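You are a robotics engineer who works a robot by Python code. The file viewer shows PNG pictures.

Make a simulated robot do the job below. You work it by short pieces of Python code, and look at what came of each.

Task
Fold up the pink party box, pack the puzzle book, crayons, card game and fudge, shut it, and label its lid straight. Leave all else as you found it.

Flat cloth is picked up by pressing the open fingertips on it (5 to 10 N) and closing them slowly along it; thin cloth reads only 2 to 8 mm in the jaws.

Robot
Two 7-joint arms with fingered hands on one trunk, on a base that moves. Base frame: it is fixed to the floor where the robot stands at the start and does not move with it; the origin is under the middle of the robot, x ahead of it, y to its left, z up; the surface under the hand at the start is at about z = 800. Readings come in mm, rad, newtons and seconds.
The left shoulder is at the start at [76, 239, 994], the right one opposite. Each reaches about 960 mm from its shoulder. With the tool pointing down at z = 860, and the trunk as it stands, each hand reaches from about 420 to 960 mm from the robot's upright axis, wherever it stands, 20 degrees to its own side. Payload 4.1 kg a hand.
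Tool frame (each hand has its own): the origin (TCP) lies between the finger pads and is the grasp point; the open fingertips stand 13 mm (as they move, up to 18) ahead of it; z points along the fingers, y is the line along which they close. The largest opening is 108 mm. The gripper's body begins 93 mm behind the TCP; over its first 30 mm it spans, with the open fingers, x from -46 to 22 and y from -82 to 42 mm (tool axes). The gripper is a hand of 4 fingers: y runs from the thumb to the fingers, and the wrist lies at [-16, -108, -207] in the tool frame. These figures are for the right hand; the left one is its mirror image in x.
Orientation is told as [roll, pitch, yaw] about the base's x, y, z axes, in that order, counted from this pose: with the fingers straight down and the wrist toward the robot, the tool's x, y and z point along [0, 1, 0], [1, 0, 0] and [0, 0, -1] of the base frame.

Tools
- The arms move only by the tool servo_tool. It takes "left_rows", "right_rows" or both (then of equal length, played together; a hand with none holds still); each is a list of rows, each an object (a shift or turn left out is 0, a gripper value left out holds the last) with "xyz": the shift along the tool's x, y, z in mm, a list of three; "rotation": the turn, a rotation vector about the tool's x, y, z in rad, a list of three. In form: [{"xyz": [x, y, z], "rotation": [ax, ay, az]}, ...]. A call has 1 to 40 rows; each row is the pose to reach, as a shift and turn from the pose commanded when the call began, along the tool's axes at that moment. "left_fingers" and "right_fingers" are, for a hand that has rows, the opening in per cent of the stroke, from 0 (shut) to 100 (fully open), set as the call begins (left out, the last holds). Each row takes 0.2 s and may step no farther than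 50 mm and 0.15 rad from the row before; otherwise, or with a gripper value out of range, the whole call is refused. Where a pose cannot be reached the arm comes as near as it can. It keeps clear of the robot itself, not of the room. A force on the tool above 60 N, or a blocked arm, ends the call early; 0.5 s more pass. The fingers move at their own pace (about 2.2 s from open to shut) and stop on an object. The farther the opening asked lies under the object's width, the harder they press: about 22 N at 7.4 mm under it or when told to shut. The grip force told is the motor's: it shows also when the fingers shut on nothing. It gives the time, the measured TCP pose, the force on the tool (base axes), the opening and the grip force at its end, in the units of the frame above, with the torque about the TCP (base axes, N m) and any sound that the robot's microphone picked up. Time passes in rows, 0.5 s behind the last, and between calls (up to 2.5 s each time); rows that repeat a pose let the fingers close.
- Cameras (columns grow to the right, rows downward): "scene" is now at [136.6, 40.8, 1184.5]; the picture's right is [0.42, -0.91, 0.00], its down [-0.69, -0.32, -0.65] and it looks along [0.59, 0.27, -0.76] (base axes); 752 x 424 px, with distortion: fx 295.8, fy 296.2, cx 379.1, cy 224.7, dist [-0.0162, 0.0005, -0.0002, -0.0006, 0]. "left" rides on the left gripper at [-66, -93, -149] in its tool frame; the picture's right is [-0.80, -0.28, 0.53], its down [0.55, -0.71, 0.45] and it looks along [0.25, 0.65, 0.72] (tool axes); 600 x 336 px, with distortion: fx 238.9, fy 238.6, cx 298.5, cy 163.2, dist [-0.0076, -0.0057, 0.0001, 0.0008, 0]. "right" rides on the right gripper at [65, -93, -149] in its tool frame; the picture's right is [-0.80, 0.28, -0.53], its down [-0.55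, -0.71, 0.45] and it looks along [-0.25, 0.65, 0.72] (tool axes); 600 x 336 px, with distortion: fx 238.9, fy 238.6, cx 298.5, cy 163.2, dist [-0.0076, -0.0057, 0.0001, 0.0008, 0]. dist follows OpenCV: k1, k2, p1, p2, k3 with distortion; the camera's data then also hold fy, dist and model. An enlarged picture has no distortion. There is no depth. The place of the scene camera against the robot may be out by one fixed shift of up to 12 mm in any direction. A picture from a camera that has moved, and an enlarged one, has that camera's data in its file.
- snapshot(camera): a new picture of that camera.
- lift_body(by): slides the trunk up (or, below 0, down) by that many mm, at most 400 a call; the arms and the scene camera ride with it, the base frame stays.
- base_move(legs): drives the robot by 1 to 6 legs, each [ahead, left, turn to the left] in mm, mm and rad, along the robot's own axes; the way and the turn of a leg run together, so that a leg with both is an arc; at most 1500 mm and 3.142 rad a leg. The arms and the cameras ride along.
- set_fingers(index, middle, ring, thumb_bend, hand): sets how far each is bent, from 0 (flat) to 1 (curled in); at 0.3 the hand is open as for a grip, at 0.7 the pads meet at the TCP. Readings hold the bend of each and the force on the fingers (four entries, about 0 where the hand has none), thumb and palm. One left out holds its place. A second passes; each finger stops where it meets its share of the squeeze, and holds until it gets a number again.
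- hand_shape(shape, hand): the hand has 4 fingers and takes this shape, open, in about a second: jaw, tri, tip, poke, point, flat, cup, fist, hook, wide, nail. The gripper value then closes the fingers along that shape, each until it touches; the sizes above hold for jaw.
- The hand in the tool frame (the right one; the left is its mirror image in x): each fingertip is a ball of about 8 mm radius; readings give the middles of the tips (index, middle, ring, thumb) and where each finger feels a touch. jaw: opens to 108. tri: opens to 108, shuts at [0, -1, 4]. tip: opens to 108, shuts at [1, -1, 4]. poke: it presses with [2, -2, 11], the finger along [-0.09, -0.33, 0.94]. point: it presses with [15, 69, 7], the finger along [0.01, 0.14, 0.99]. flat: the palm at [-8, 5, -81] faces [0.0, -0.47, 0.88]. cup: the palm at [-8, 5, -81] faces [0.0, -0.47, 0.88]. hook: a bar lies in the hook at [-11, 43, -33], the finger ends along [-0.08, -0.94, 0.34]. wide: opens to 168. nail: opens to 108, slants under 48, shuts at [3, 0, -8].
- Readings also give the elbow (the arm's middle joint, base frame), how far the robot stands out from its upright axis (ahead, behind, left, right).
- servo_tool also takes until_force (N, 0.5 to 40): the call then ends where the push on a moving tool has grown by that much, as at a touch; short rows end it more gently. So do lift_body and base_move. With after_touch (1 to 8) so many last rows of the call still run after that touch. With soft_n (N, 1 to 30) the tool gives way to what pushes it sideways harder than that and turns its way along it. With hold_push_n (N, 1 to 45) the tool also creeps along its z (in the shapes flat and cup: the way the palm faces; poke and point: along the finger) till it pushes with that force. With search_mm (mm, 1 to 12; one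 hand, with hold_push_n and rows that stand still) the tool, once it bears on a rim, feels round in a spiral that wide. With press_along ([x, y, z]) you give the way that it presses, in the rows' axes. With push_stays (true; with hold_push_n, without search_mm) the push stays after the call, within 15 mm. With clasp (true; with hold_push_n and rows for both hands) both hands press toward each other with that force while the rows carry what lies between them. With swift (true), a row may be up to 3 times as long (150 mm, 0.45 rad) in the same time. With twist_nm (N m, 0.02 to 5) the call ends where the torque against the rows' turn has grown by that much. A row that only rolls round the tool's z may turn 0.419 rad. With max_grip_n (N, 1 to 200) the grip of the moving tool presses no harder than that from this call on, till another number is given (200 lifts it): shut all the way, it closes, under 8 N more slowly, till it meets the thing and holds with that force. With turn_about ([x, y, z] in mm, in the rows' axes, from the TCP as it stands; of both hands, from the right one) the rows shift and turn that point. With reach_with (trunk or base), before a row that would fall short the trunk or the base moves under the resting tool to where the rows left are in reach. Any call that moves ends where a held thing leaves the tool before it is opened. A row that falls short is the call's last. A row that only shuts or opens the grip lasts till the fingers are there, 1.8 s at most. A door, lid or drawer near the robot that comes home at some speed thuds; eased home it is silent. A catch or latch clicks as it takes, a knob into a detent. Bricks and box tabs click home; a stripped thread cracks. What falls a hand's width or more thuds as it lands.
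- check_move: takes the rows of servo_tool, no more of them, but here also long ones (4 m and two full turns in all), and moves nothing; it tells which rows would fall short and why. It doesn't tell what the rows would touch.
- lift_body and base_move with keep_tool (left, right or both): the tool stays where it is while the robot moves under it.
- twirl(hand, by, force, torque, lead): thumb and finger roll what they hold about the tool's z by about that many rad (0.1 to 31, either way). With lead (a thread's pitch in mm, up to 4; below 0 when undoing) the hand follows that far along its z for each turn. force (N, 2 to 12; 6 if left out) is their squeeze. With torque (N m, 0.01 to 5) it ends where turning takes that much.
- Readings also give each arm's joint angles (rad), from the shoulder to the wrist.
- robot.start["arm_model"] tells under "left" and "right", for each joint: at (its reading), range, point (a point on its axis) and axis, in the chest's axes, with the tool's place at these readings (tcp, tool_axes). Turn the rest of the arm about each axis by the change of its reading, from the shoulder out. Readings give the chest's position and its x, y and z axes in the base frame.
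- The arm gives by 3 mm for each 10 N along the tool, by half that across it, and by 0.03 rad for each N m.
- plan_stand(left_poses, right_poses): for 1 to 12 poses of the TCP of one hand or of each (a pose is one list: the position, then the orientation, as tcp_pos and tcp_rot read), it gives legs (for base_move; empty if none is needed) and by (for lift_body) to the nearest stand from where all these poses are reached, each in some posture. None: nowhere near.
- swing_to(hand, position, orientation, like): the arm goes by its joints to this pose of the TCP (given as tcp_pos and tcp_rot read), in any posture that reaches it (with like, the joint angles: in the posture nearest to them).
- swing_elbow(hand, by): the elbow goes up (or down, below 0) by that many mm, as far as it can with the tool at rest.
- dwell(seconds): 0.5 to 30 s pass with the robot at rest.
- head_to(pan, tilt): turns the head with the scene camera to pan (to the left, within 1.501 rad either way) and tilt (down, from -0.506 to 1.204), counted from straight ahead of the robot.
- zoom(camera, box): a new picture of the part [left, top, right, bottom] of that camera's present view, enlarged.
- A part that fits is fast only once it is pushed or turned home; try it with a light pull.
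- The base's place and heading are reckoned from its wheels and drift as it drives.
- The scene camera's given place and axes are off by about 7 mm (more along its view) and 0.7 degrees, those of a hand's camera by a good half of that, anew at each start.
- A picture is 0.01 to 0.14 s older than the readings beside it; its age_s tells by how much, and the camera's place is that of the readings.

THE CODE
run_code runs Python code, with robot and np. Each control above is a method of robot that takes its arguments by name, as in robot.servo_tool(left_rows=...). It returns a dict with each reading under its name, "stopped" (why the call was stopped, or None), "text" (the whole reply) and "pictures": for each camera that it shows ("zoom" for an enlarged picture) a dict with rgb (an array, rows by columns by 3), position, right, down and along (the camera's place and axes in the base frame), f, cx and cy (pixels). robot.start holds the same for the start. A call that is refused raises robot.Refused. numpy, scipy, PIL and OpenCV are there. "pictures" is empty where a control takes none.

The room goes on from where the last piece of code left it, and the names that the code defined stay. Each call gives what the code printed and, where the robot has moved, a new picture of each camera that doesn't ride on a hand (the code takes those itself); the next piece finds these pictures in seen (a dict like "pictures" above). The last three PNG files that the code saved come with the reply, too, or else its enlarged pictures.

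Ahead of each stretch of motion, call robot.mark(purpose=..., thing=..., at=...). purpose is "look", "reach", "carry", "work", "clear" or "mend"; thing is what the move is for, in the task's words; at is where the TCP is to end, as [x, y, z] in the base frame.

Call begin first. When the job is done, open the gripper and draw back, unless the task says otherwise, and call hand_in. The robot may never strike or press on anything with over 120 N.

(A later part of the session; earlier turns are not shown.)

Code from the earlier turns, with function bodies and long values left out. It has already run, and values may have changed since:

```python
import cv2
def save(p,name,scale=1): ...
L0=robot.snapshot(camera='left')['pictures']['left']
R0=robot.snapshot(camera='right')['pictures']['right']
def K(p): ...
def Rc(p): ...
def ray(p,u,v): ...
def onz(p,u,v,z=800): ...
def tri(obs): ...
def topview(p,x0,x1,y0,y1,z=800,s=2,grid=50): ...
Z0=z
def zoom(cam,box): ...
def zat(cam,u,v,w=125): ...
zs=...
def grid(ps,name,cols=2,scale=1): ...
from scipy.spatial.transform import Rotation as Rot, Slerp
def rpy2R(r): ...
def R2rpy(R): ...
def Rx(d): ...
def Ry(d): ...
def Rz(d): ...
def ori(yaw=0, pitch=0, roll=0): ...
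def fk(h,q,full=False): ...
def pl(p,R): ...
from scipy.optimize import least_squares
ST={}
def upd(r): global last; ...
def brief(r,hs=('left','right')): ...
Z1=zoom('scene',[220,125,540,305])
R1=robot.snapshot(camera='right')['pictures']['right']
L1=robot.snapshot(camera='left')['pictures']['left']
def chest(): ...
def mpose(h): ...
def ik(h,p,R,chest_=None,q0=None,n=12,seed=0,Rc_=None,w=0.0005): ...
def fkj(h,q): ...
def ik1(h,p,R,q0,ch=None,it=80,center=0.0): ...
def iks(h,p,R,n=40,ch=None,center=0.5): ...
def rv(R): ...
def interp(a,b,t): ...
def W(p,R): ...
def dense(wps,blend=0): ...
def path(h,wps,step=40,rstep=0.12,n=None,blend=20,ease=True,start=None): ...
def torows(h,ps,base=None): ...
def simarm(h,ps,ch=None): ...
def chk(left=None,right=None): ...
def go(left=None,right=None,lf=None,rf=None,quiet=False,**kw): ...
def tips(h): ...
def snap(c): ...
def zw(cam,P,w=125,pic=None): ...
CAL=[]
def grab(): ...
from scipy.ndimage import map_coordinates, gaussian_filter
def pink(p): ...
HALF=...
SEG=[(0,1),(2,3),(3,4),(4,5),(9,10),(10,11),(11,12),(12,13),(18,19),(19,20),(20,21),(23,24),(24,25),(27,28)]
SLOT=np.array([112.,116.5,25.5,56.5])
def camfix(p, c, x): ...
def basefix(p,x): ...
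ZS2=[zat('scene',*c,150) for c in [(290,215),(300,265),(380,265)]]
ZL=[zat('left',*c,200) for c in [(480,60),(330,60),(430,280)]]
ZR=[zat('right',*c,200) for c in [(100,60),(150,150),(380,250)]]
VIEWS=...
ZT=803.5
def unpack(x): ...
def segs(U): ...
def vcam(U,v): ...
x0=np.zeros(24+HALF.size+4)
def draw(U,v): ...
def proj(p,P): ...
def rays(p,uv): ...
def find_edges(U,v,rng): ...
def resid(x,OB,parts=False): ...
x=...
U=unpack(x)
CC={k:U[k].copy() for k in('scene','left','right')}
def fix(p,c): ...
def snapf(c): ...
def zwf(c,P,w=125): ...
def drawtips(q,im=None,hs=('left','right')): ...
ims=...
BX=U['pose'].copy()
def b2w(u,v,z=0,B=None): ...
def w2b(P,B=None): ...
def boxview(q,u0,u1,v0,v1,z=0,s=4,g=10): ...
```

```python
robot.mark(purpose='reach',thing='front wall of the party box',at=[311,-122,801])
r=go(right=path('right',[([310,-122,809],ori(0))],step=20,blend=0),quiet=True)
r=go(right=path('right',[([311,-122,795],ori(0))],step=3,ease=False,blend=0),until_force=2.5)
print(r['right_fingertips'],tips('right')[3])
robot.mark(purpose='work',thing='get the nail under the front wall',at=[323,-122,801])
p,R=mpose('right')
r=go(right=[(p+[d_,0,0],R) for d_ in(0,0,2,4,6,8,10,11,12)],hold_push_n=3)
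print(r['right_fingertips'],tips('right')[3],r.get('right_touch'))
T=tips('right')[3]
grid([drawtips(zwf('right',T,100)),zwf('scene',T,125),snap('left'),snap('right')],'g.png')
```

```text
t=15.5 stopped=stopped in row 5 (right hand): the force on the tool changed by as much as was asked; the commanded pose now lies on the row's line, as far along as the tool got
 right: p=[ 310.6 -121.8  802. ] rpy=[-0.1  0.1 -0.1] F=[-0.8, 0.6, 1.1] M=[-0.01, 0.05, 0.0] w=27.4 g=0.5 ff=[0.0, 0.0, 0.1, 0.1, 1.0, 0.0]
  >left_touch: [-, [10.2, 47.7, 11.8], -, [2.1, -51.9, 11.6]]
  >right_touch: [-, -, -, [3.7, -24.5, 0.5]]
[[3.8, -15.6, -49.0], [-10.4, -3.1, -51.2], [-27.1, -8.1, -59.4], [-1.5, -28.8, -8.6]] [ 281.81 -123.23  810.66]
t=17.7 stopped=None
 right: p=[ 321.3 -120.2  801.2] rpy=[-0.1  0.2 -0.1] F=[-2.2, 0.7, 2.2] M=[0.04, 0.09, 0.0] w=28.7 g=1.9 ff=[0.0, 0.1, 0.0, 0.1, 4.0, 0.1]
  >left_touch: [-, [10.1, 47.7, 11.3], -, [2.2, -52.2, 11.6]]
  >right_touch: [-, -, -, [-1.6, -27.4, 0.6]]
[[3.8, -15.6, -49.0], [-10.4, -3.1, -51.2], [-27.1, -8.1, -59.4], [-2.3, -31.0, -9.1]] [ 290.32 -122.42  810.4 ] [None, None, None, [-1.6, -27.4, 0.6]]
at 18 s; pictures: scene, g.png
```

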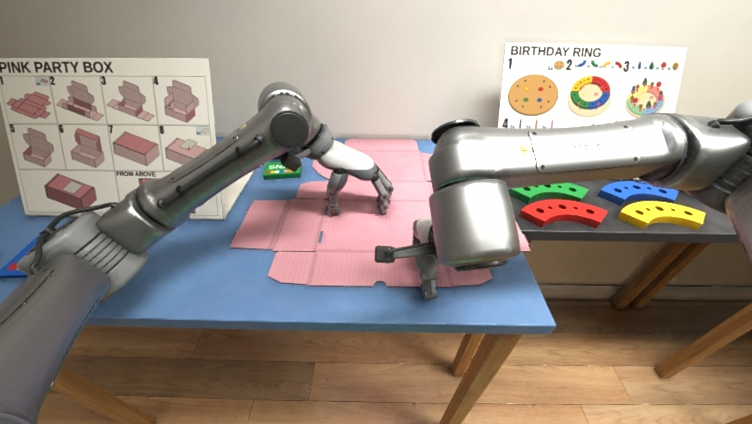

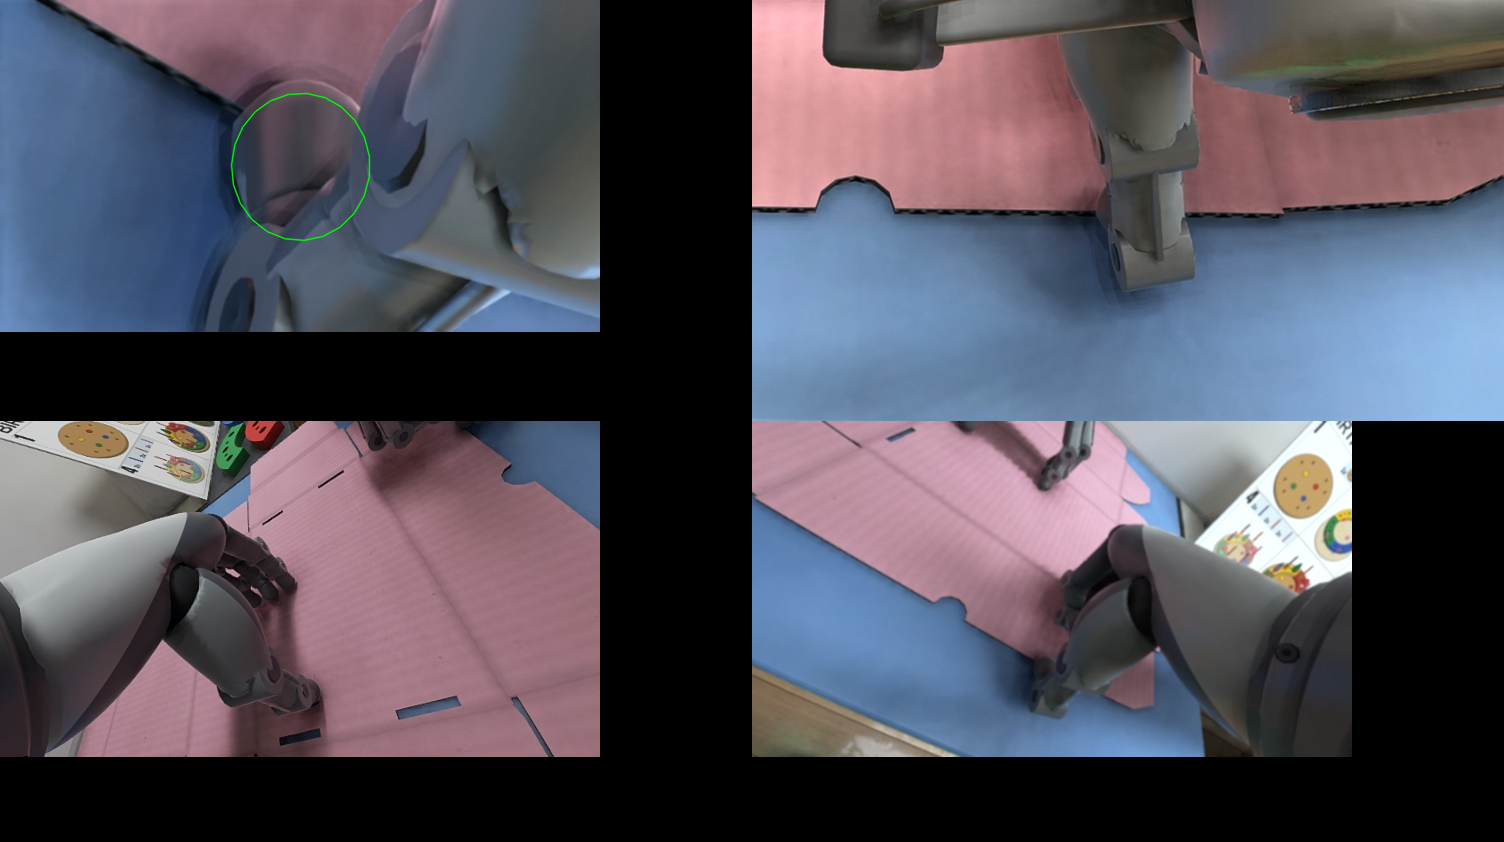

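```python
p,R=mpose('right')
r=go(right=[(p+[d_,0,0],R) for d_ in(1.5,3,4,5,5)],hold_push_n=3)
print(r['right_fingertips'],tips('right')[3],r.get('right_touch'))
T=tips('right')[3]
grid([drawtips(zwf('right',T,100)),zwf('scene',T,125),snap('left'),snap('right')],'g.png')
```

```text
t=18.9 stopped=None
 right: p=[ 327.  -120.3  801.2] rpy=[-0.1  0.3 -0.2] F=[-4.5, 1.1, 4.7] M=[0.01, 0.14, -0.05] w=30.0 g=4.0 ff=[0.0, 0.0, 0.0, 0.1, 8.2, 0.0]
  >left_touch: [-, [9.1, 48.6, 12.6], -, [2.4, -52.0, 11.9]]
  >right_touch: [-, -, -, [-4.1, -30.9, -0.3]]
[[3.8, -15.6, -49.0], [-10.4, -3.1, -51.2], [-27.1, -8.1, -59.4], [-2.5, -35.3, -9.5]] [ 291.75 -122.68  810.92] [None, None, None, [-4.1, -30.9, -0.3]]
at 19 s; pictures: scene, g.png
```

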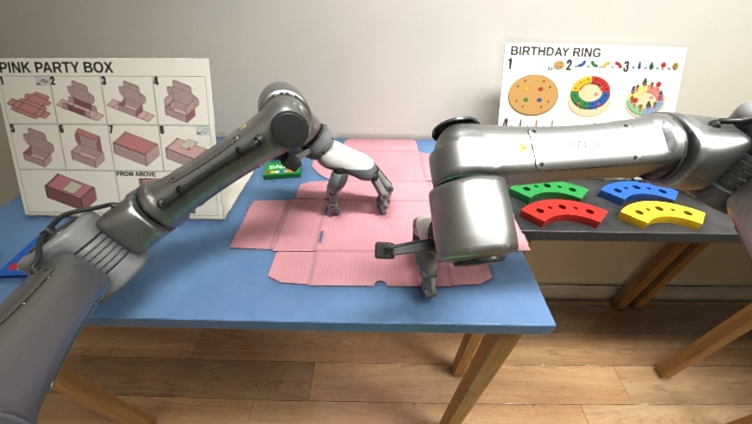

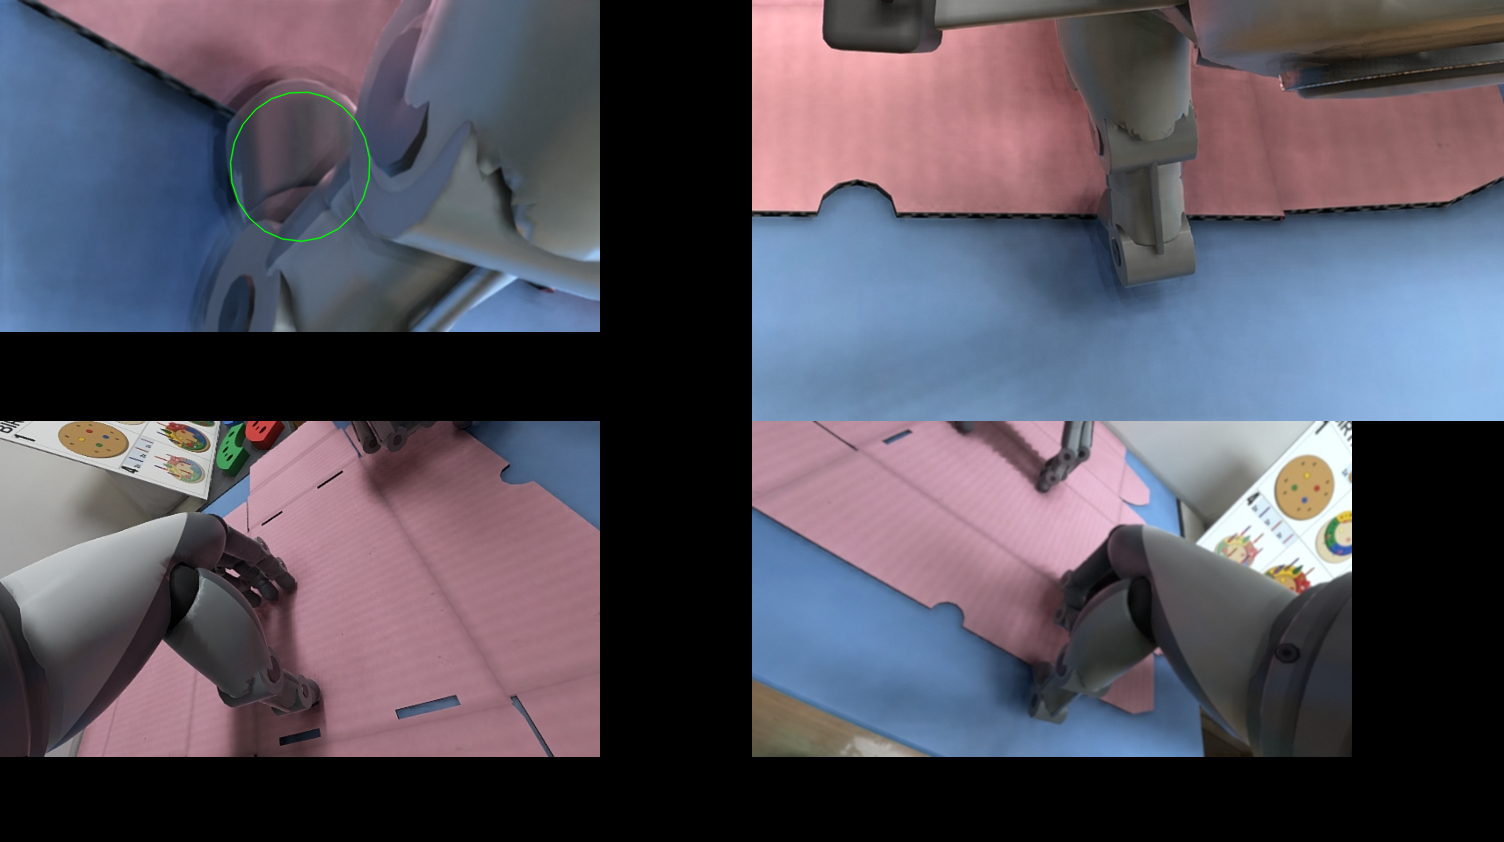

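```python
robot.mark(purpose='work',thing='fold the front wall up',at=[327,-120,815])
p,R=mpose('right')
r=go(right=[(p+[dx,0,dz],R) for dx,dz in((-0.5,2),(-1,5),(-1,8),(-0.7,11),(0,14))])
print(r['right_fingertips'],tips('right')[3],r.get('right_touch'))
T=tips('right')[3]
grid([drawtips(zwf('right',T,100)),zwf('scene',T,125),snap('left'),snap('right')],'g.png')
```

```text
t=20.2 stopped=None
 right: p=[ 328.2 -120.6  815.3] rpy=[ 0.  -0.1 -0.3] F=[0.2, 0.2, -0.4] M=[0.02, 0.01, -0.02] w=27.7 g=0.1 ff=[0.1, 0.0, 0.0, 0.0, 0.0, 0.0]
  >left_touch: [-, [9.2, 47.5, 11.2], -, [2.6, -52.2, 12.3]]
[[3.8, -15.6, -49.0], [-10.4, -3.1, -51.2], [-27.1, -8.1, -59.4], [-0.8, -29.6, -8.9]] [ 298.59 -121.25  824.17] None
at 20 s; pictures: scene, g.png
```

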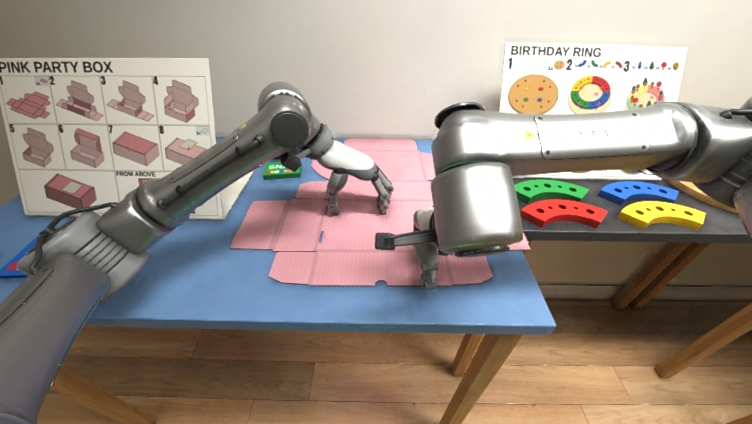

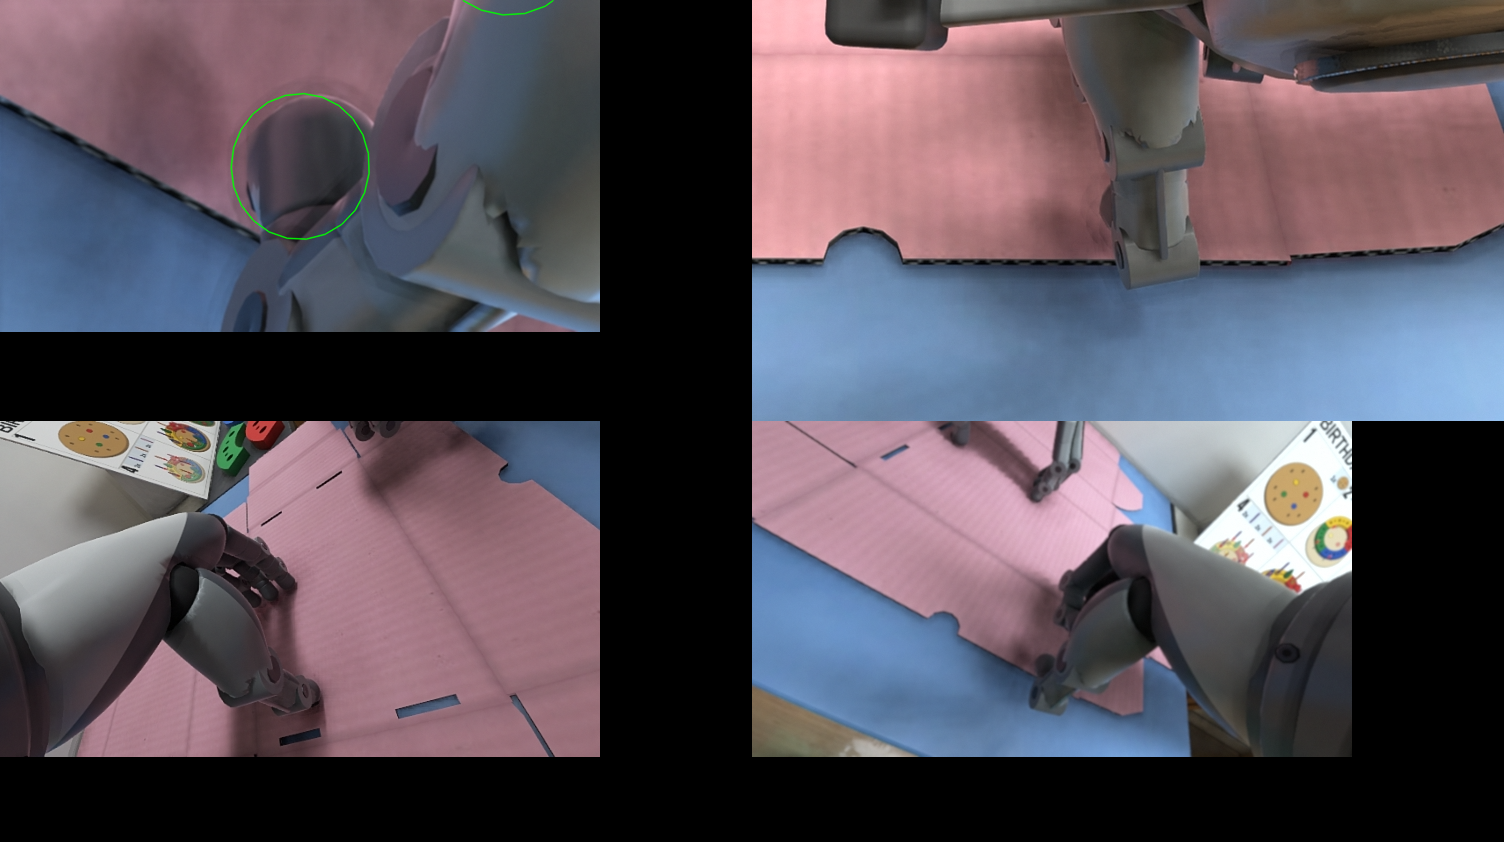

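```python
def onplane(q,u,v,P0,n):
    r=ray(q,u,v); o=np.array(q['position']); return o+r*((np.array(P0)-o)@n)/(r@n)
zq=zwf('scene',tips('left')[0]+[0,40,50],140)
pL,RL=mpose('left')
im=drawtips(zq)
# tool-frame side view of the left hand (plane x=-9)
def toolview(q,h,xp,y0=-130,y1=130,z0=-230,z1=30,s=4):
    p,R=mpose(h); ys=y0+np.arange((y1-y0)*s)/s; zz=z0+np.arange((z1-z0)*s)/s
    Z,Y=np.meshgrid(zz,ys,indexing='ij'); P=p+np.c_[np.full(Y.size,xp),Y.ravel(),Z.ravel()]@R.T
    uv=proj(q,P).reshape(Y.shape+(2,)).astype(np.float32); im=cv2.remap(np.ascontiguousarray(q['rgb']),uv[...,0],uv[...,1],cv2.INTER_CUBIC)
    for y in range(y0+10,y1,20): cv2.line(im,((y-y0)*s,0),((y-y0)*s,im.shape[0]),(255,255,0),1); cv2.putText(im,str(y),((y-y0)*s+2,12),0,.4,(255,255,255),1)
    for z_ in range(z0+10,z1,20): cv2.line(im,(0,(z_-z0)*s),(im.shape[1],(z_-z0)*s),(255,255,0),1); cv2.putText(im,str(z_),(2,(z_-z0)*s-2),0,.4,(255,255,255),1)
    return im
zq2=zwf('scene',pL+[0,30,100],300)
save(toolview(zq2,'left',-15),'t.png')
ze=fix(zoom('scene',[230,260,580,345]),'scene')
save(topview(ze,200,330,-350,250,z=800.5,s=2.5,grid=10),'t2.png')
zr=fix(zoom('scene',[440,130,700,280]),'scene')
save(zr,'t3.png',1.5)
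```

```text
at 20 s; pictures: t.png, t2.png, t3.png
```

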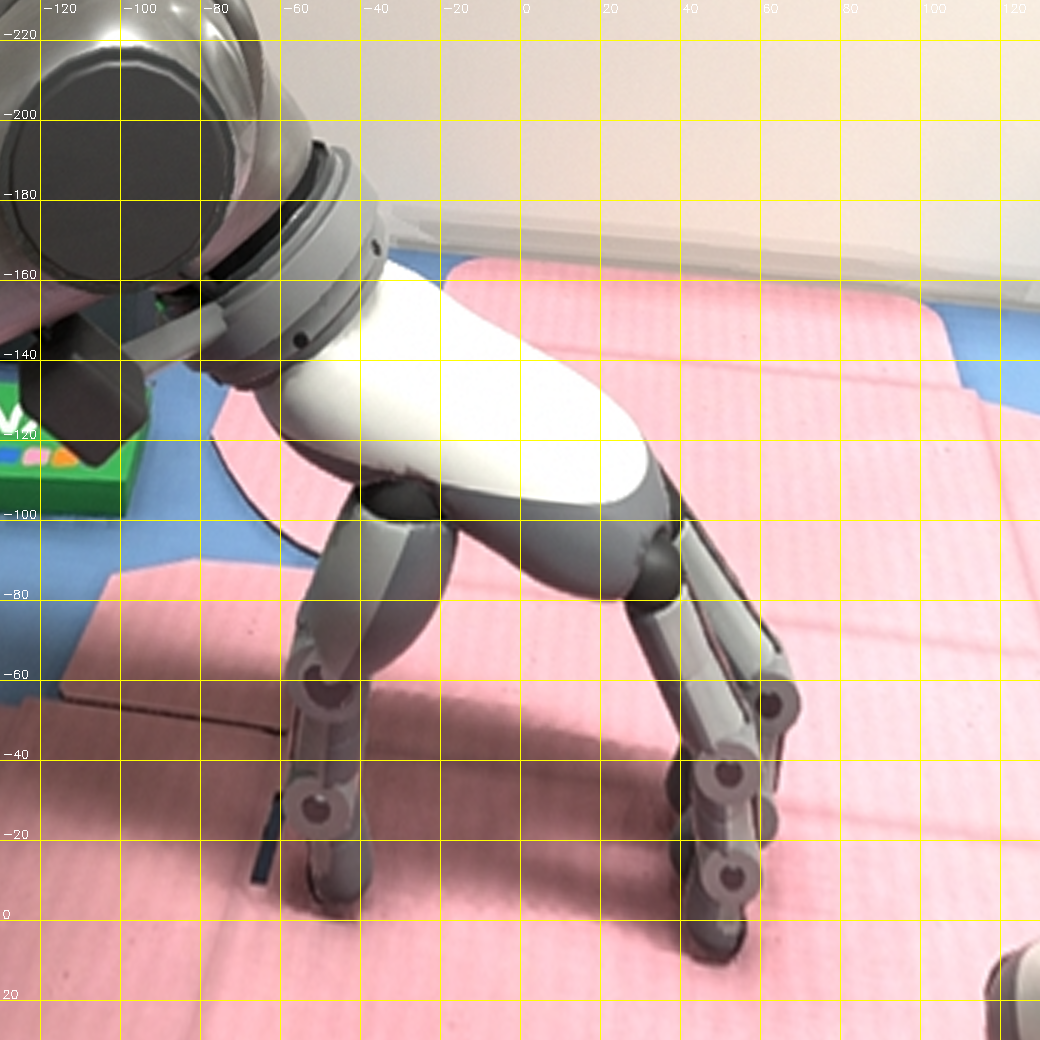

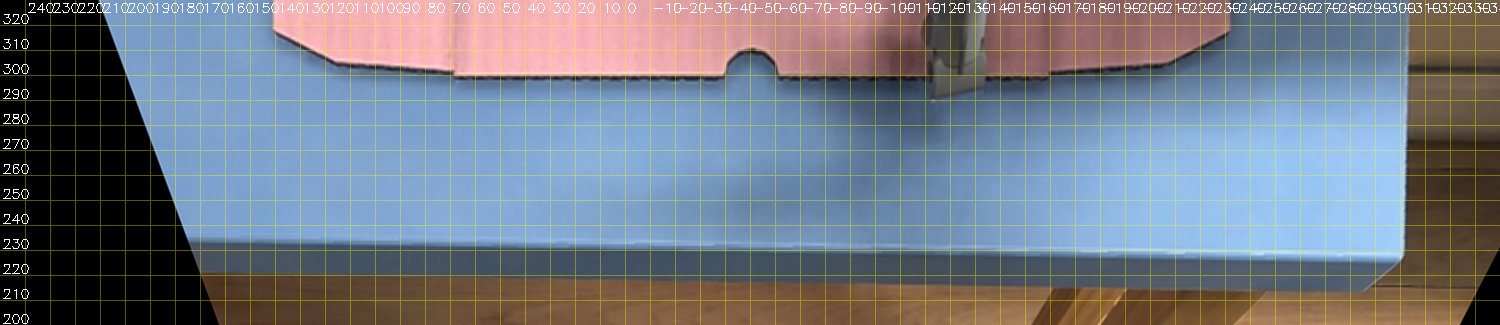

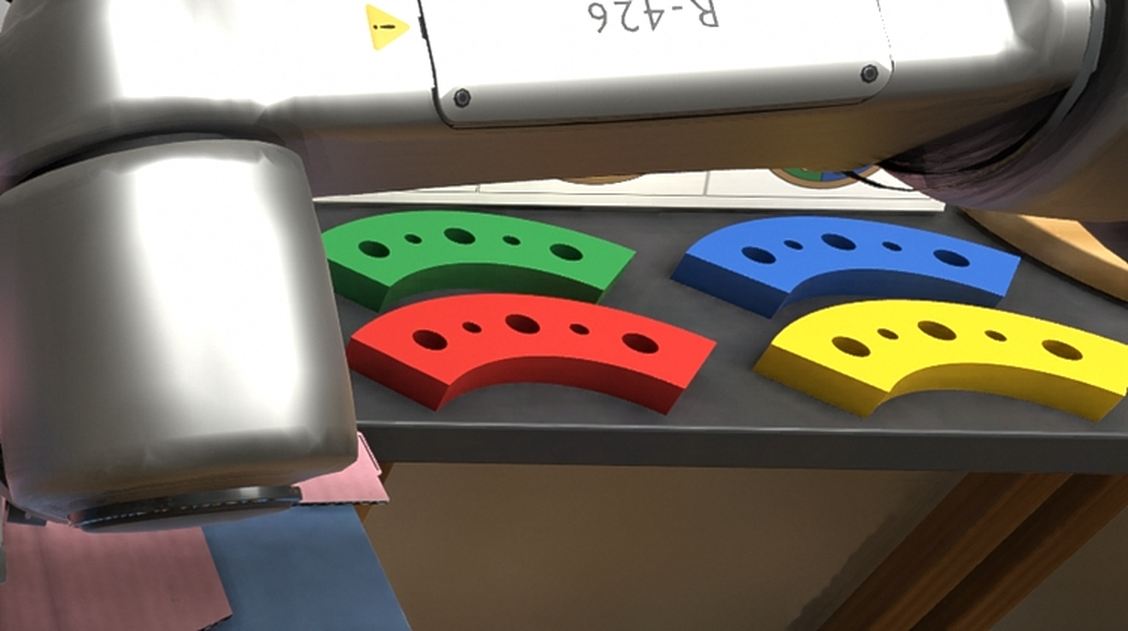

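```python
# panels in flat (u,v); hinge = (parent, point(u,v), axis in (u,v,z)); local 3D = (v,u,z) -> x,y,z
def mk():
    Pn={}
    Pn['base']=(None,None,None,[(120.6,-76.7),(120.6,76.7),(-120.6,76.7),(-120.6,-76.7)])
    Pn['front']=('base',(0,-76.7),(0,1,0),[(117.3,-76.7),(117.3,-153.6),(10.5,-153.6),(0,-143),(-10.5,-153.6),(-117.3,-153.6),(-117.3,-76.7)])
    Pn['back']=('base',(0,76.7),(0,-1,0),[(117.3,76.7),(117.3,153.6),(-117.3,153.6),(-117.3,76.7)])
    Pn['lid']=('back',(0,153.6),(0,-1,0),[(110,153.6),(110,304.2),(-110,304.2),(-110,153.6)])
    Pn['tuck']=('lid',(0,304.2),(0,-1,0),[(105.4,304.2),(105.4,355),(100,368),(86,375),(-86,375),(-100,368),(-105.4,355),(-105.4,304.2)])
    for s,n in((1,'L'),(-1,'R')):
        m=lambda L:[(s*a,b) for a,b in L]
        ear=[(117.3,80),(186,80),(189.6,83.5),(189.6,136),(164.5,148.6),(117.3,151.9)]
        Pn['ef'+n]=('front',(s*117.3,0),(s,0,0),m([(a,-b) for a,b in ear]))
        Pn['eb'+n]=('back',(s*117.3,0),(s,0,0),m(ear))
        Pn['o'+n]=('base',(s*120.6,0),(s,0,0),m([(120.6,-77.8),(197.7,-77.8),(197.7,77.8),(120.6,77.8)]))
        Pn['br'+n]=('o'+n,(s*197.7,0),(s,0,0),m([(197.7,-74),(204.3,-74),(204.3,74),(197.7,74)]))
        Pn['i'+n]=('br'+n,(s*204.3,0),(s,0,0),m([(204.3,-74),(279.3,-71),(279.3,-56),(282.2,-53),(282.2,-28),(279.3,-25),(279.3,25),(282.2,28),(282.2,53),(279.3,56),(279.3,71),(204.3,74)]))
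        Pn['d'+n]=('lid',(s*110,0),(s,0,0),m([(110,156),(123,158),(138,167),(152,181),(165,199),(177.7,220),(177.7,274),(110,297.5)]))
    return Pn
PN=mk(); ANG={k:0. for k in PN}
def ptf(A=None,B=None):
    A=ANG if A is None else {**ANG,**A}; cx,cy,th=BX if B is None else B
    T={}
    for k,(par,hp,ax,poly) in PN.items():
        if par is None:
            R=Rz(np.degrees(th)); t=np.array([cx,cy,ZT-1.5])
            if A.get('base'): # tilt about the back crease
                Rl=Ry(A['base']); h=np.array([76.7,0,0]); t=t+R@(h-Rl@h); R=R@Rl
            T[k]=(R,t); continue
        Rp,tp=T[par]; h=np.array([hp[1],hp[0],0.]); Rl=Rot.from_rotvec(np.array(ax)*np.radians(A[k])).as_matrix()
        T[k]=(Rp@Rl,tp+Rp@(h-Rl@h))
    return T
def ppt(k,u,v,z=0,A=None,B=None):
    R,t=ptf(A,B)[k]; return R@np.array([v,u,z],float)+t
def ppoly(k,T,z=0):
    R,t=T[k]; return np.array([[v,u,z] for u,v in PN[k][3]],float)@R.T+t
def overlay(q,A=None,B=None,keys=None,im=None,col=(0,255,0),z=0):
    im=q['rgb'].copy() if im is None else im; T=ptf(A,B)
    for k in keys or PN:
        P=ppoly(k,T,z)
        for a,b in zip(P,np.roll(P,-1,0)):
            uv=proj(q,a+(b-a)*np.linspace(0,1,8)[:,None])
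            for c,e in zip(uv[:-1],uv[1:]):
                if max(np.abs(c).max(),np.abs(e).max())<4000: cv2.line(im,tuple((c*16).astype(int)),tuple((e*16).astype(int)),col,1,cv2.LINE_AA,4)
    return im
def pdist(k,T,X):
    R,t=T[k]; L=(np.atleast_2d(X)-t)@R; poly=np.array([[v,u] for u,v in PN[k][3]],np.float32)
    d=np.array([max(0,-cv2.pointPolygonTest(poly,(float(a),float(b)),True)) for a,b,_ in L])
    return np.hypot(d,L[:,2])-1.5
def seg_(a,b,r,nm,step=8):
    a=np.array(a,float);b=np.array(b,float); n=int(np.linalg.norm(b-a)/step)+2
    return [(a+(b-a)*t,r,nm) for t in np.linspace(0,1,n)]
def two(a,b,l1,l2,side):
    d=b-a; L=min(np.linalg.norm(d[1:]),l1+l2-0.01); e=d[1:]/np.linalg.norm(d[1:]); x=(l1*l1-l2*l2+L*L)/(2*L); hh=np.sqrt(max(0,l1*l1-x*x))
    return np.r_[a[0]+d[0]*x/L,a[1:]+e*x+side*hh*np.array([e[1],-e[0]])]
def hand_sph(h,ft=None,slant=False):
    sx=1 if h=='right' else -1
    ft=np.array(ST[h+'_fingertips'] if ft is None else ft,float)*[sx,1,1]; S=[]
    for i,(nm,mcp) in enumerate([('index',[12,33,-86]),('middle',[-10,35,-90]),('ring',[-31,33,-90])]):
        mcp=np.array(mcp,float); tip=ft[i]; D=np.linalg.norm((tip-mcp)[1:]); l2=np.interp(D,[45,70,92],[34,38,42])
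        pip=two(mcp,tip,51,l2,1); dip=two(pip,tip,26,17,1)
        S+=seg_(mcp,pip,9.5,nm)+seg_(pip,dip,9,nm)+seg_(dip,tip,8.3,nm+'_tip',4)
    b=np.array([-5,-32,-105.]); tip=ft[3]
    ip=tip+(np.array([0,-23,-16.]) if slant else np.array([0,-4,-29.])); mcp=two(b,ip,48,32,-1)
    S+=seg_(b,mcp,14,'thumb')+seg_(mcp,ip,10,'thumb')+seg_(ip,tip,8.5,'thumb_tip',4)
    for x in(4,-13,-30): S+=seg_([x,18,-101],[x*0.5-8,-45,-133],21,'palm',12)
    S+=seg_([-16,-60,-155],[-16,-108,-207],38,'wrist',15)+[(np.array([68,-97,-157.]),22,'cam')]
    return [(p*[sx,1,1],r,n) for p,r,n in S]
def arm_sph(h,q,ch=None):
    c,cR=ch or chest(); P,R,pts,J=fkj(h,q); ax=J[3:].T; w5=pts[4]+ax[4]*((pts[5]-pts[4])@ax[4])
    S=seg_(pts[2],pts[3],58,'upper',30)+seg_(pts[3],pts[4],55,'fore',30)+seg_(pts[4],w5,45,'fore',30)+seg_(w5,pts[5],45,'wr',30)
    return [(cR@p+c,r,n) for p,r,n in S]
def clear(h,pose,A=None,B=None,ft=None,slant=False,q=None,thr=12,ch=None,show=True):
    p,R=pose; S=[(p+R@a,r,n) for a,r,n in hand_sph(h,ft,slant)]
    if q is not None: S+=arm_sph(h,q,ch)
    X=np.array([s[0] for s in S]); r=np.array([s[1] for s in S]); nm=np.array([s[2] for s in S]); T=ptf(A,B); out=[]
    for k in PN:
        d=pdist(k,T,X)-r
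        for n in set(nm[d<thr]): out.append((round(float(d[nm==n].min()),1),k,str(n)))
    ontab=(X[:,0]>231-r)&(X[:,1]>-313-r)
    dx=np.maximum(0,231.5+0.0155*X[:,1]-X[:,0]); dy=np.maximum(0,-313-X[:,1]); dz=np.maximum(0,np.maximum(X[:,2]-800.5,772-X[:,2]))
    d=np.sqrt(dx**2+dy**2+dz**2)-r
    for n in set(nm[d<thr]): out.append((round(float(d[nm==n].min()),1),'table',str(n)))
    out.sort()
    if show: print('   ',out[:9])
    return out
def drawhand(q,h,im=None,slant=False):
    im=q['rgb'].copy() if im is None else im; p,R=mpose(h)
    for a,r,n in [(p+R@a,r,n) for a,r,n in hand_sph(h,None,slant)]+arm_sph(h,ST[h+'_joint angles']):
        uv=proj(q,a)[0]; dd=(a-q['position'])@q['along']
        if uv[0]>-2000 and dd>30: cv2.circle(im,(int(uv[0]),int(uv[1])),int(q['f']*r/dd),(0,255,255),1)
    return im
q=snapf('scene'); zq=fix(zoom('scene',[150,60,550,300]),'scene')
save(drawhand(zq,'left',overlay(zq,z=1.5)),'t.png',2)
save(drawhand(q,'right',drawhand(q,'left'),True),'t2.png',2)
```

```text
at 20 s; pictures: t.png, t2.png
```

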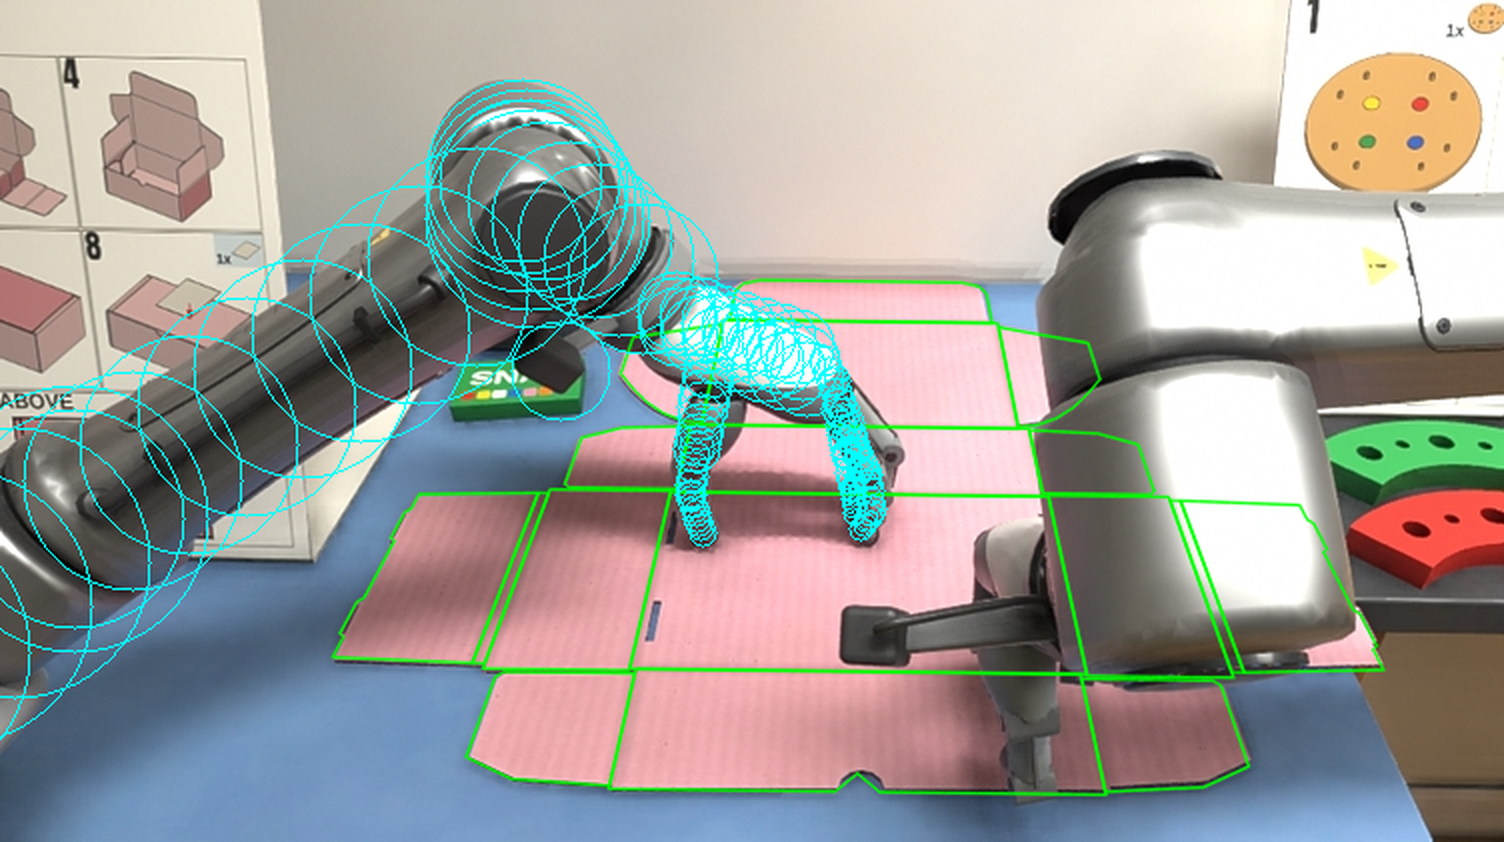

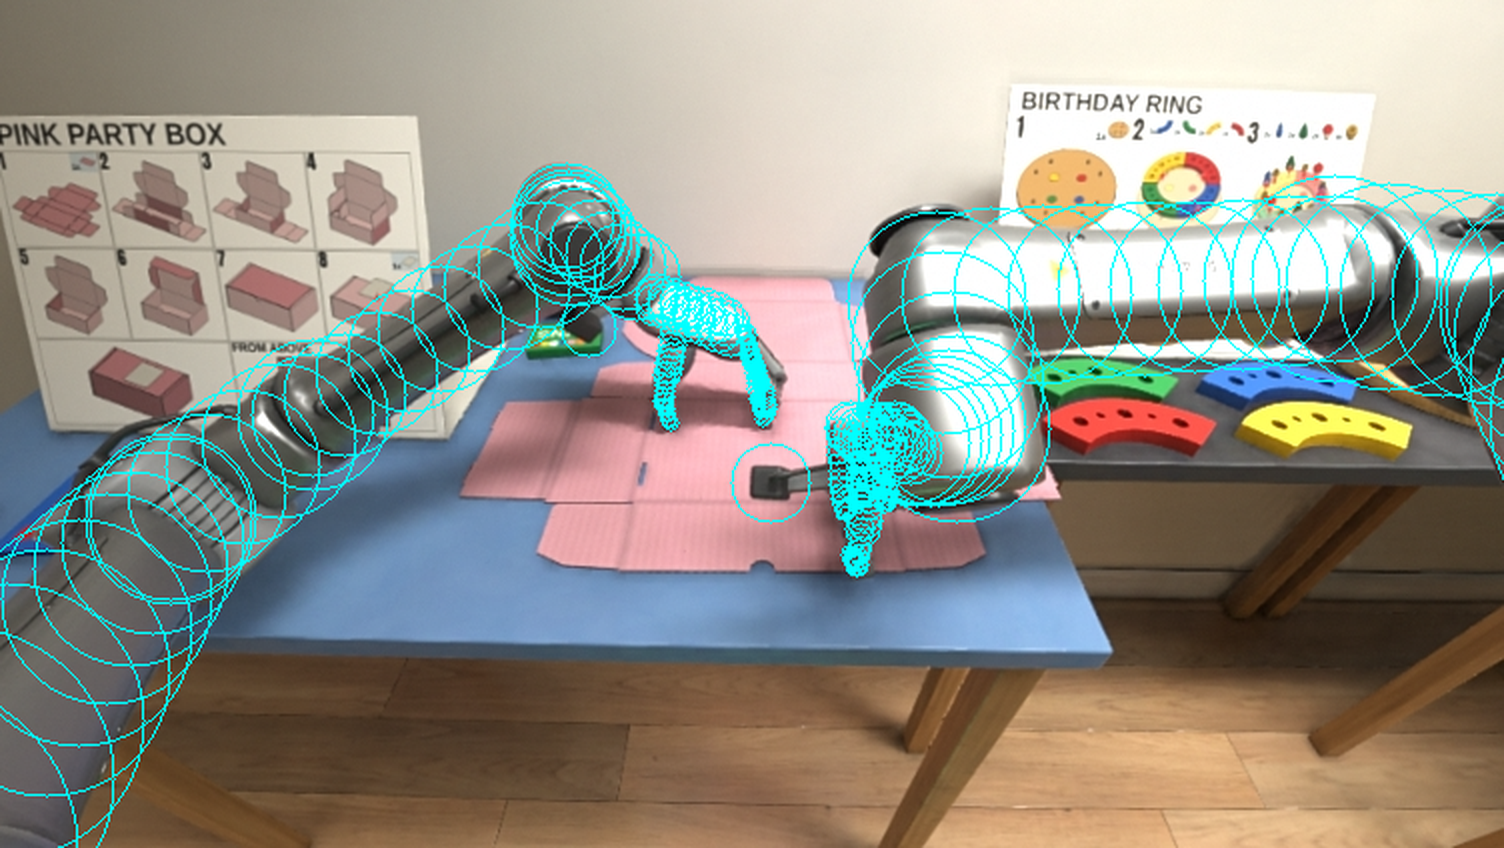

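```python
def qfor(h,ps,ch=None,q=None):
    q=np.array(ST[h+'_joint angles'] if q is None else q); out=[]
    for p,R in ps:
        q,e,pts,mg=ik1(h,p,R,q,ch); out.append((q,e,pts[3],mg))
    return out
pinB=W([566,-20,815.5],ori(-85))
o=qfor('left',path('left',[pinB]))[-1]; print(o)
for a in(50,60,70): clear('left',pinB,A={'base':a},q=o[0],thr=30)
TH=np.array([-1,-29.3,-8.8])
def at_tip(P,R,t): return (np.array(P,float)-R@t,R)
for pit,yaw in((-20,0),(-20,20),(-10,15)):
    R=ori(yaw,pit); print(pit,yaw)
    ps=[at_tip(ppt('front',-65,-145,-10.5,A={'base':a}),R,TH) for a in(-3,0,15,30,45,60,70)]
    oo=qfor('right',path('right',[ps[0]])+ps)[-len(ps):]
    for a,pp,o in zip((-3,0,15,30,45,60,70),ps,oo): print(a,pp[0],o[0],round(o[1],3),round(o[3],2))
```

```text
(array([ 1.22,  0.54, -0.72,  1.37,  1.56, -1.4 , -0.54]), 0.00010966121887405911, array([303.52, 282.1 , 929.43]), 0.5737373158978722)
    [(2.8, 'table', 'middle_tip'), (3.2, 'table', 'index_tip'), (4.1, 'table', 'thumb_tip'), (5.0, 'iL', 'fore'), (5.5, 'efL', 'fore'), (6.3, 'table', 'ring_tip'), (18.4, 'table', 'index'), (19.7, 'table', 'middle'), (21.3, 'oL', 'fore')]
    [(-20.6, 'efL', 'fore'), (2.8, 'table', 'middle_tip'), (3.2, 'table', 'index_tip'), (4.1, 'table', 'thumb_tip'), (6.3, 'table', 'ring_tip'), (10.6, 'oL', 'fore'), (10.8, 'iL', 'fore'), (13.2, 'brL', 'fore'), (18.4, 'table', 'index')]
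    [(-45.7, 'efL', 'fore'), (-0.5, 'efL', 'cam'), (-0.1, 'front', 'cam'), (2.3, 'front', 'fore'), (2.8, 'table', 'middle_tip'), (3.2, 'table', 'index_tip'), (4.1, 'table', 'thumb_tip'), (6.1, 'oL', 'cam'), (6.3, 'table', 'ring_tip')]
-20 0
-3 [ 335.02 -112.68  781.66] [ 1.48  0.73 -1.37  2.43 -2.55  1.85 -1.24] 0.0 0.06
0 [ 334.17 -112.67  793.25] [ 1.5   0.74 -1.35  2.43 -2.51  1.86 -1.25] 0.002 0.05
15 [ 339.01 -112.73  850.99] [ 1.6   0.8  -1.24  2.42 -2.35  1.84 -1.3 ] 0.001 0.07
30 [ 358.62 -112.94  905.51] [ 1.67  0.87 -1.16  2.34 -2.23  1.77 -1.41] 0.001 0.15
45 [ 391.68 -113.31  953.09] [ 1.72  0.92 -1.12  2.21 -2.16  1.69 -1.55] 0.0 0.28
60 [ 435.92 -113.8   990.5 ] [ 1.75  0.94 -1.11  2.04 -2.13  1.6  -1.7 ] 0.0 0.37
70 [ 470.17 -114.18 1008.49] [ 1.75  0.94 -1.11  1.92 -2.13  1.55 -1.8 ] 0.0 0.43
-20 20
-3 [ 332.84 -102.3   781.66] [ 1.41  0.91 -1.32  2.48 -2.62  1.46 -1.54] 0.0 0.01
0 [ 331.99 -102.29  793.25] [ 1.43  0.92 -1.3   2.48 -2.58  1.46 -1.54] 0.0 0.0
15 [ 336.82 -102.34  850.99] [ 1.54  0.98 -1.22  2.46 -2.39  1.43 -1.58] 0.001 0.03
30 [ 356.44 -102.56  905.51] [ 1.63  1.04 -1.17  2.37 -2.23  1.35 -1.68] 0.001 0.12
45 [ 389.49 -102.92  953.09] [ 1.69  1.08 -1.15  2.22 -2.11  1.27 -1.83] 0.001 0.26
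60 [ 433.74 -103.41  990.5 ] [ 1.72  1.08 -1.14  2.05 -2.03  1.2  -1.99] 0.0 0.44
70 [ 467.99 -103.79 1008.49] [ 1.73  1.06 -1.15  1.92 -1.99  1.16 -2.1 ] 0.0 0.57
-10 15
-3 [ 333.57 -104.85  776.33] [ 1.43  0.88 -1.29  2.36 -2.39  1.47 -1.57] 0.0 0.12
0 [ 332.72 -104.84  787.92] [ 1.45  0.89 -1.27  2.36 -2.35  1.48 -1.58] 0.0 0.12
15 [ 337.55 -104.9   845.66] [ 1.55  0.94 -1.19  2.33 -2.19  1.47 -1.64] 0.001 0.15
30 [ 357.17 -105.12  900.18] [ 1.63  0.99 -1.14  2.24 -2.05  1.43 -1.75] 0.001 0.24
45 [ 390.22 -105.48  947.76] [ 1.68  1.01 -1.11  2.1  -1.95  1.4  -1.89] 0.0 0.39
60 [ 434.47 -105.97  985.17] [ 1.71  1.   -1.1   1.92 -1.9   1.36 -2.05] 0.0 0.57
70 [ 468.72 -106.35 1003.16] [ 1.72  0.98 -1.1   1.79 -1.88  1.33 -2.16] 0.0 0.65
at 20 s; pictures: none, as the robot has not moved
```

```python
def swivel(h,pose,q,dz,ch=None):
    q=np.array(q); c,cR=ch or chest(); z0=ik1(h,*pose,q,ch)[2][3][2]
    for k in range(80):
        P,Q,pts,J=fkj(h,q); n=np.linalg.svd(J)[2][-1]
        e1=fkj(h,q+0.01*n)[2][3][2]-pts[3][2]; n=n*np.sign(e1*dz)
        q,e,pw,mg=ik1(h,*pose,q+0.03*n,ch)
        if abs(pw[3][2]-z0)>=abs(dz): break
    return q,e,pw[3],mg
for yaw,y in((-85,-20),(-90,0)):
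    pinB=W([566,y,815.5],ori(yaw)); q0=qfor('left',path('left',[pinB]))[-1][0]
    for dz in(100,150,190):
        o=swivel('left',pinB,q0,dz); print(yaw,y,dz,o[0],o[2].round(),round(o[3],2))
        for a in(60,68): print([k for k in clear('left',pinB,A={'base':a},q=o[0],thr=30,show=False) if k[1]!='table'])
```

```text
-85 -20 100 [ 1.49  0.71 -1.23  1.36  1.97 -1.06 -0.62] [ 305.  305. 1032.] 0.87
[(17.8, 'efL', 'fore'), (27.6, 'back', 'index_tip'), (28.9, 'base', 'index_tip'), (29.2, 'efL', 'cam'), (29.4, 'front', 'cam')]
[(-4.2, 'efL', 'fore'), (5.5, 'efL', 'cam'), (5.8, 'front', 'cam'), (10.5, 'oL', 'cam'), (11.1, 'base', 'cam'), (18.8, 'front', 'fore'), (28.6, 'back', 'index_tip'), (28.9, 'base', 'index_tip')]
-85 -20 150 [ 1.64  0.72 -1.49  1.34  2.2  -0.93 -0.73] [ 304.  293. 1082.] 0.63
[(27.6, 'back', 'index_tip'), (28.9, 'base', 'index_tip'), (29.2, 'efL', 'cam'), (29.4, 'front', 'cam')]
[(5.5, 'efL', 'cam'), (5.8, 'front', 'cam'), (10.5, 'oL', 'cam'), (11.1, 'base', 'cam'), (11.7, 'efL', 'fore'), (25.0, 'front', 'fore'), (28.6, 'back', 'index_tip'), (28.9, 'base', 'index_tip')]
-85 -20 190 [ 1.77  0.7  -1.71  1.29  2.45 -0.84 -0.86] [ 301.  272. 1120.] 0.38
[(27.6, 'back', 'index_tip'), (28.9, 'base', 'index_tip'), (29.2, 'efL', 'cam'), (29.4, 'front', 'cam')]
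[(5.5, 'efL', 'cam'), (5.8, 'front', 'cam'), (10.5, 'oL', 'cam'), (11.1, 'base', 'cam'), (25.1, 'efL', 'fore'), (28.6, 'back', 'index_tip'), (28.9, 'base', 'index_tip')]
-90 0 100 [ 1.5   0.72 -1.24  1.31  2.06 -1.12 -0.77] [ 304.  309. 1037.] 0.78
[(23.7, 'back', 'index_tip'), (24.6, 'base', 'index_tip'), (29.8, 'efL', 'fore')]
[(7.0, 'efL', 'fore'), (12.9, 'efL', 'cam'), (15.7, 'oL', 'cam'), (24.0, 'front', 'cam'), (24.5, 'back', 'index_tip'), (24.6, 'base', 'cam'), (24.6, 'base', 'index_tip'), (29.0, 'base', 'index')]
-90 0 150 [ 1.64  0.73 -1.5   1.28  2.29 -1.   -0.89] [ 302.  296. 1084.] 0.54
[(23.7, 'back', 'index_tip'), (24.6, 'base', 'index_tip')]
[(12.9, 'efL', 'cam'), (15.7, 'oL', 'cam'), (22.7, 'efL', 'fore'), (24.0, 'front', 'cam'), (24.5, 'back', 'index_tip'), (24.6, 'base', 'cam'), (24.6, 'base', 'index_tip'), (29.0, 'base', 'index')]
-90 0 190 [ 1.79  0.7  -1.76  1.23  2.58 -0.92 -1.05] [ 300.  270. 1125.] 0.26
[(23.7, 'back', 'index_tip'), (24.6, 'base', 'index_tip')]
[(12.9, 'efL', 'cam'), (15.7, 'oL', 'cam'), (24.0, 'front', 'cam'), (24.5, 'back', 'index_tip'), (24.6, 'base', 'cam'), (24.6, 'base', 'index_tip'), (29.0, 'base', 'index')]
at 20 s; pictures: none, as the robot has not moved
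```

```python
robot.mark(purpose='reach',thing='back wall of the party box',at=[566,-5,815])
p,R=mpose('left')
r=go(left=path('left',[(p+[5,0,22],R),([555,-5,838],ori(-90)),([566,-5,824],ori(-90))],step=25,blend=12),quiet=True)
r=upd(robot.swing_elbow(hand='left',by=140)); print(r['left_elbow'],r['left_joint angles']); brief(r,['left'])
r=go(left=path('left',[([566,-5,808],ori(-90))],step=4,ease=False,blend=0),until_force=3)
p,R=mpose('left')
robot.mark(purpose='work',thing='hold the party box down',at=[566,-5,815])
r=go(left=[(p,R)]*3,hold_push_n=9,push_stays=True); print(tips('left')); print(r['left_elbow'])
q=snapf('scene'); save(overlay(q,z=1.5),'t.png',2)
```

```text
[302.1, 301.0, 1074.6] [1.618, 0.731, -1.436, 1.306, 2.224, -1.025, -0.829]
t=23.5 stopped=None
 left: p=[566.1  -4.7 817.2] rpy=[ -0.5   0.2 -90. ] F=[0.1, -0.6, 0.3] M=[0.02, 0.03, -0.03] w=79.3 g=0.0 ff=[0.1, 0.0, 0.0, 0.1, 0.0, 0.1]
t=24.5 stopped=stopped in row 2 (left hand): the force on the tool changed by as much as was asked; the commanded pose now lies on the row's line, as far along as the tool got
 left: p=[566.3  -5.  817.3] rpy=[ -0.4   0.1 -90. ] F=[1.2, -0.1, 2.2] M=[-0.08, -0.01, 0.04] w=80.0 g=0.2 ff=[0.1, 2.0, 0.0, 0.0, 0.1, 0.0]
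  >left_touch: [-, [14.1, 48.9, 12.7], -, -]
t=25.2 stopped=None
 left: p=[565.1  -5.3 814.6] rpy=[ -0.3  -0.3 -90.2] F=[-0.5, -1.0, 6.7] M=[-0.37, -0.06, -0.06] w=79.0 g=0.0 ff=[0.0, 7.4, 0.1, 0.1, 0.0, 0.1]
  >left_mean force: [0.29, -0.37, 5.08]
  >left_touch: [-, [12.8, 48.2, 11.5], -, -]
  >right_mean force: [0.32, -0.24, -0.06]
[[557.92 -53.49 811.38]
 [574.62 -53.65 809.88]
 [591.54 -54.19 814.28]
 [570.24  43.57 810.93]]
[305.2, 301.9, 1070.0]
at 25 s; pictures: scene, t.png
```

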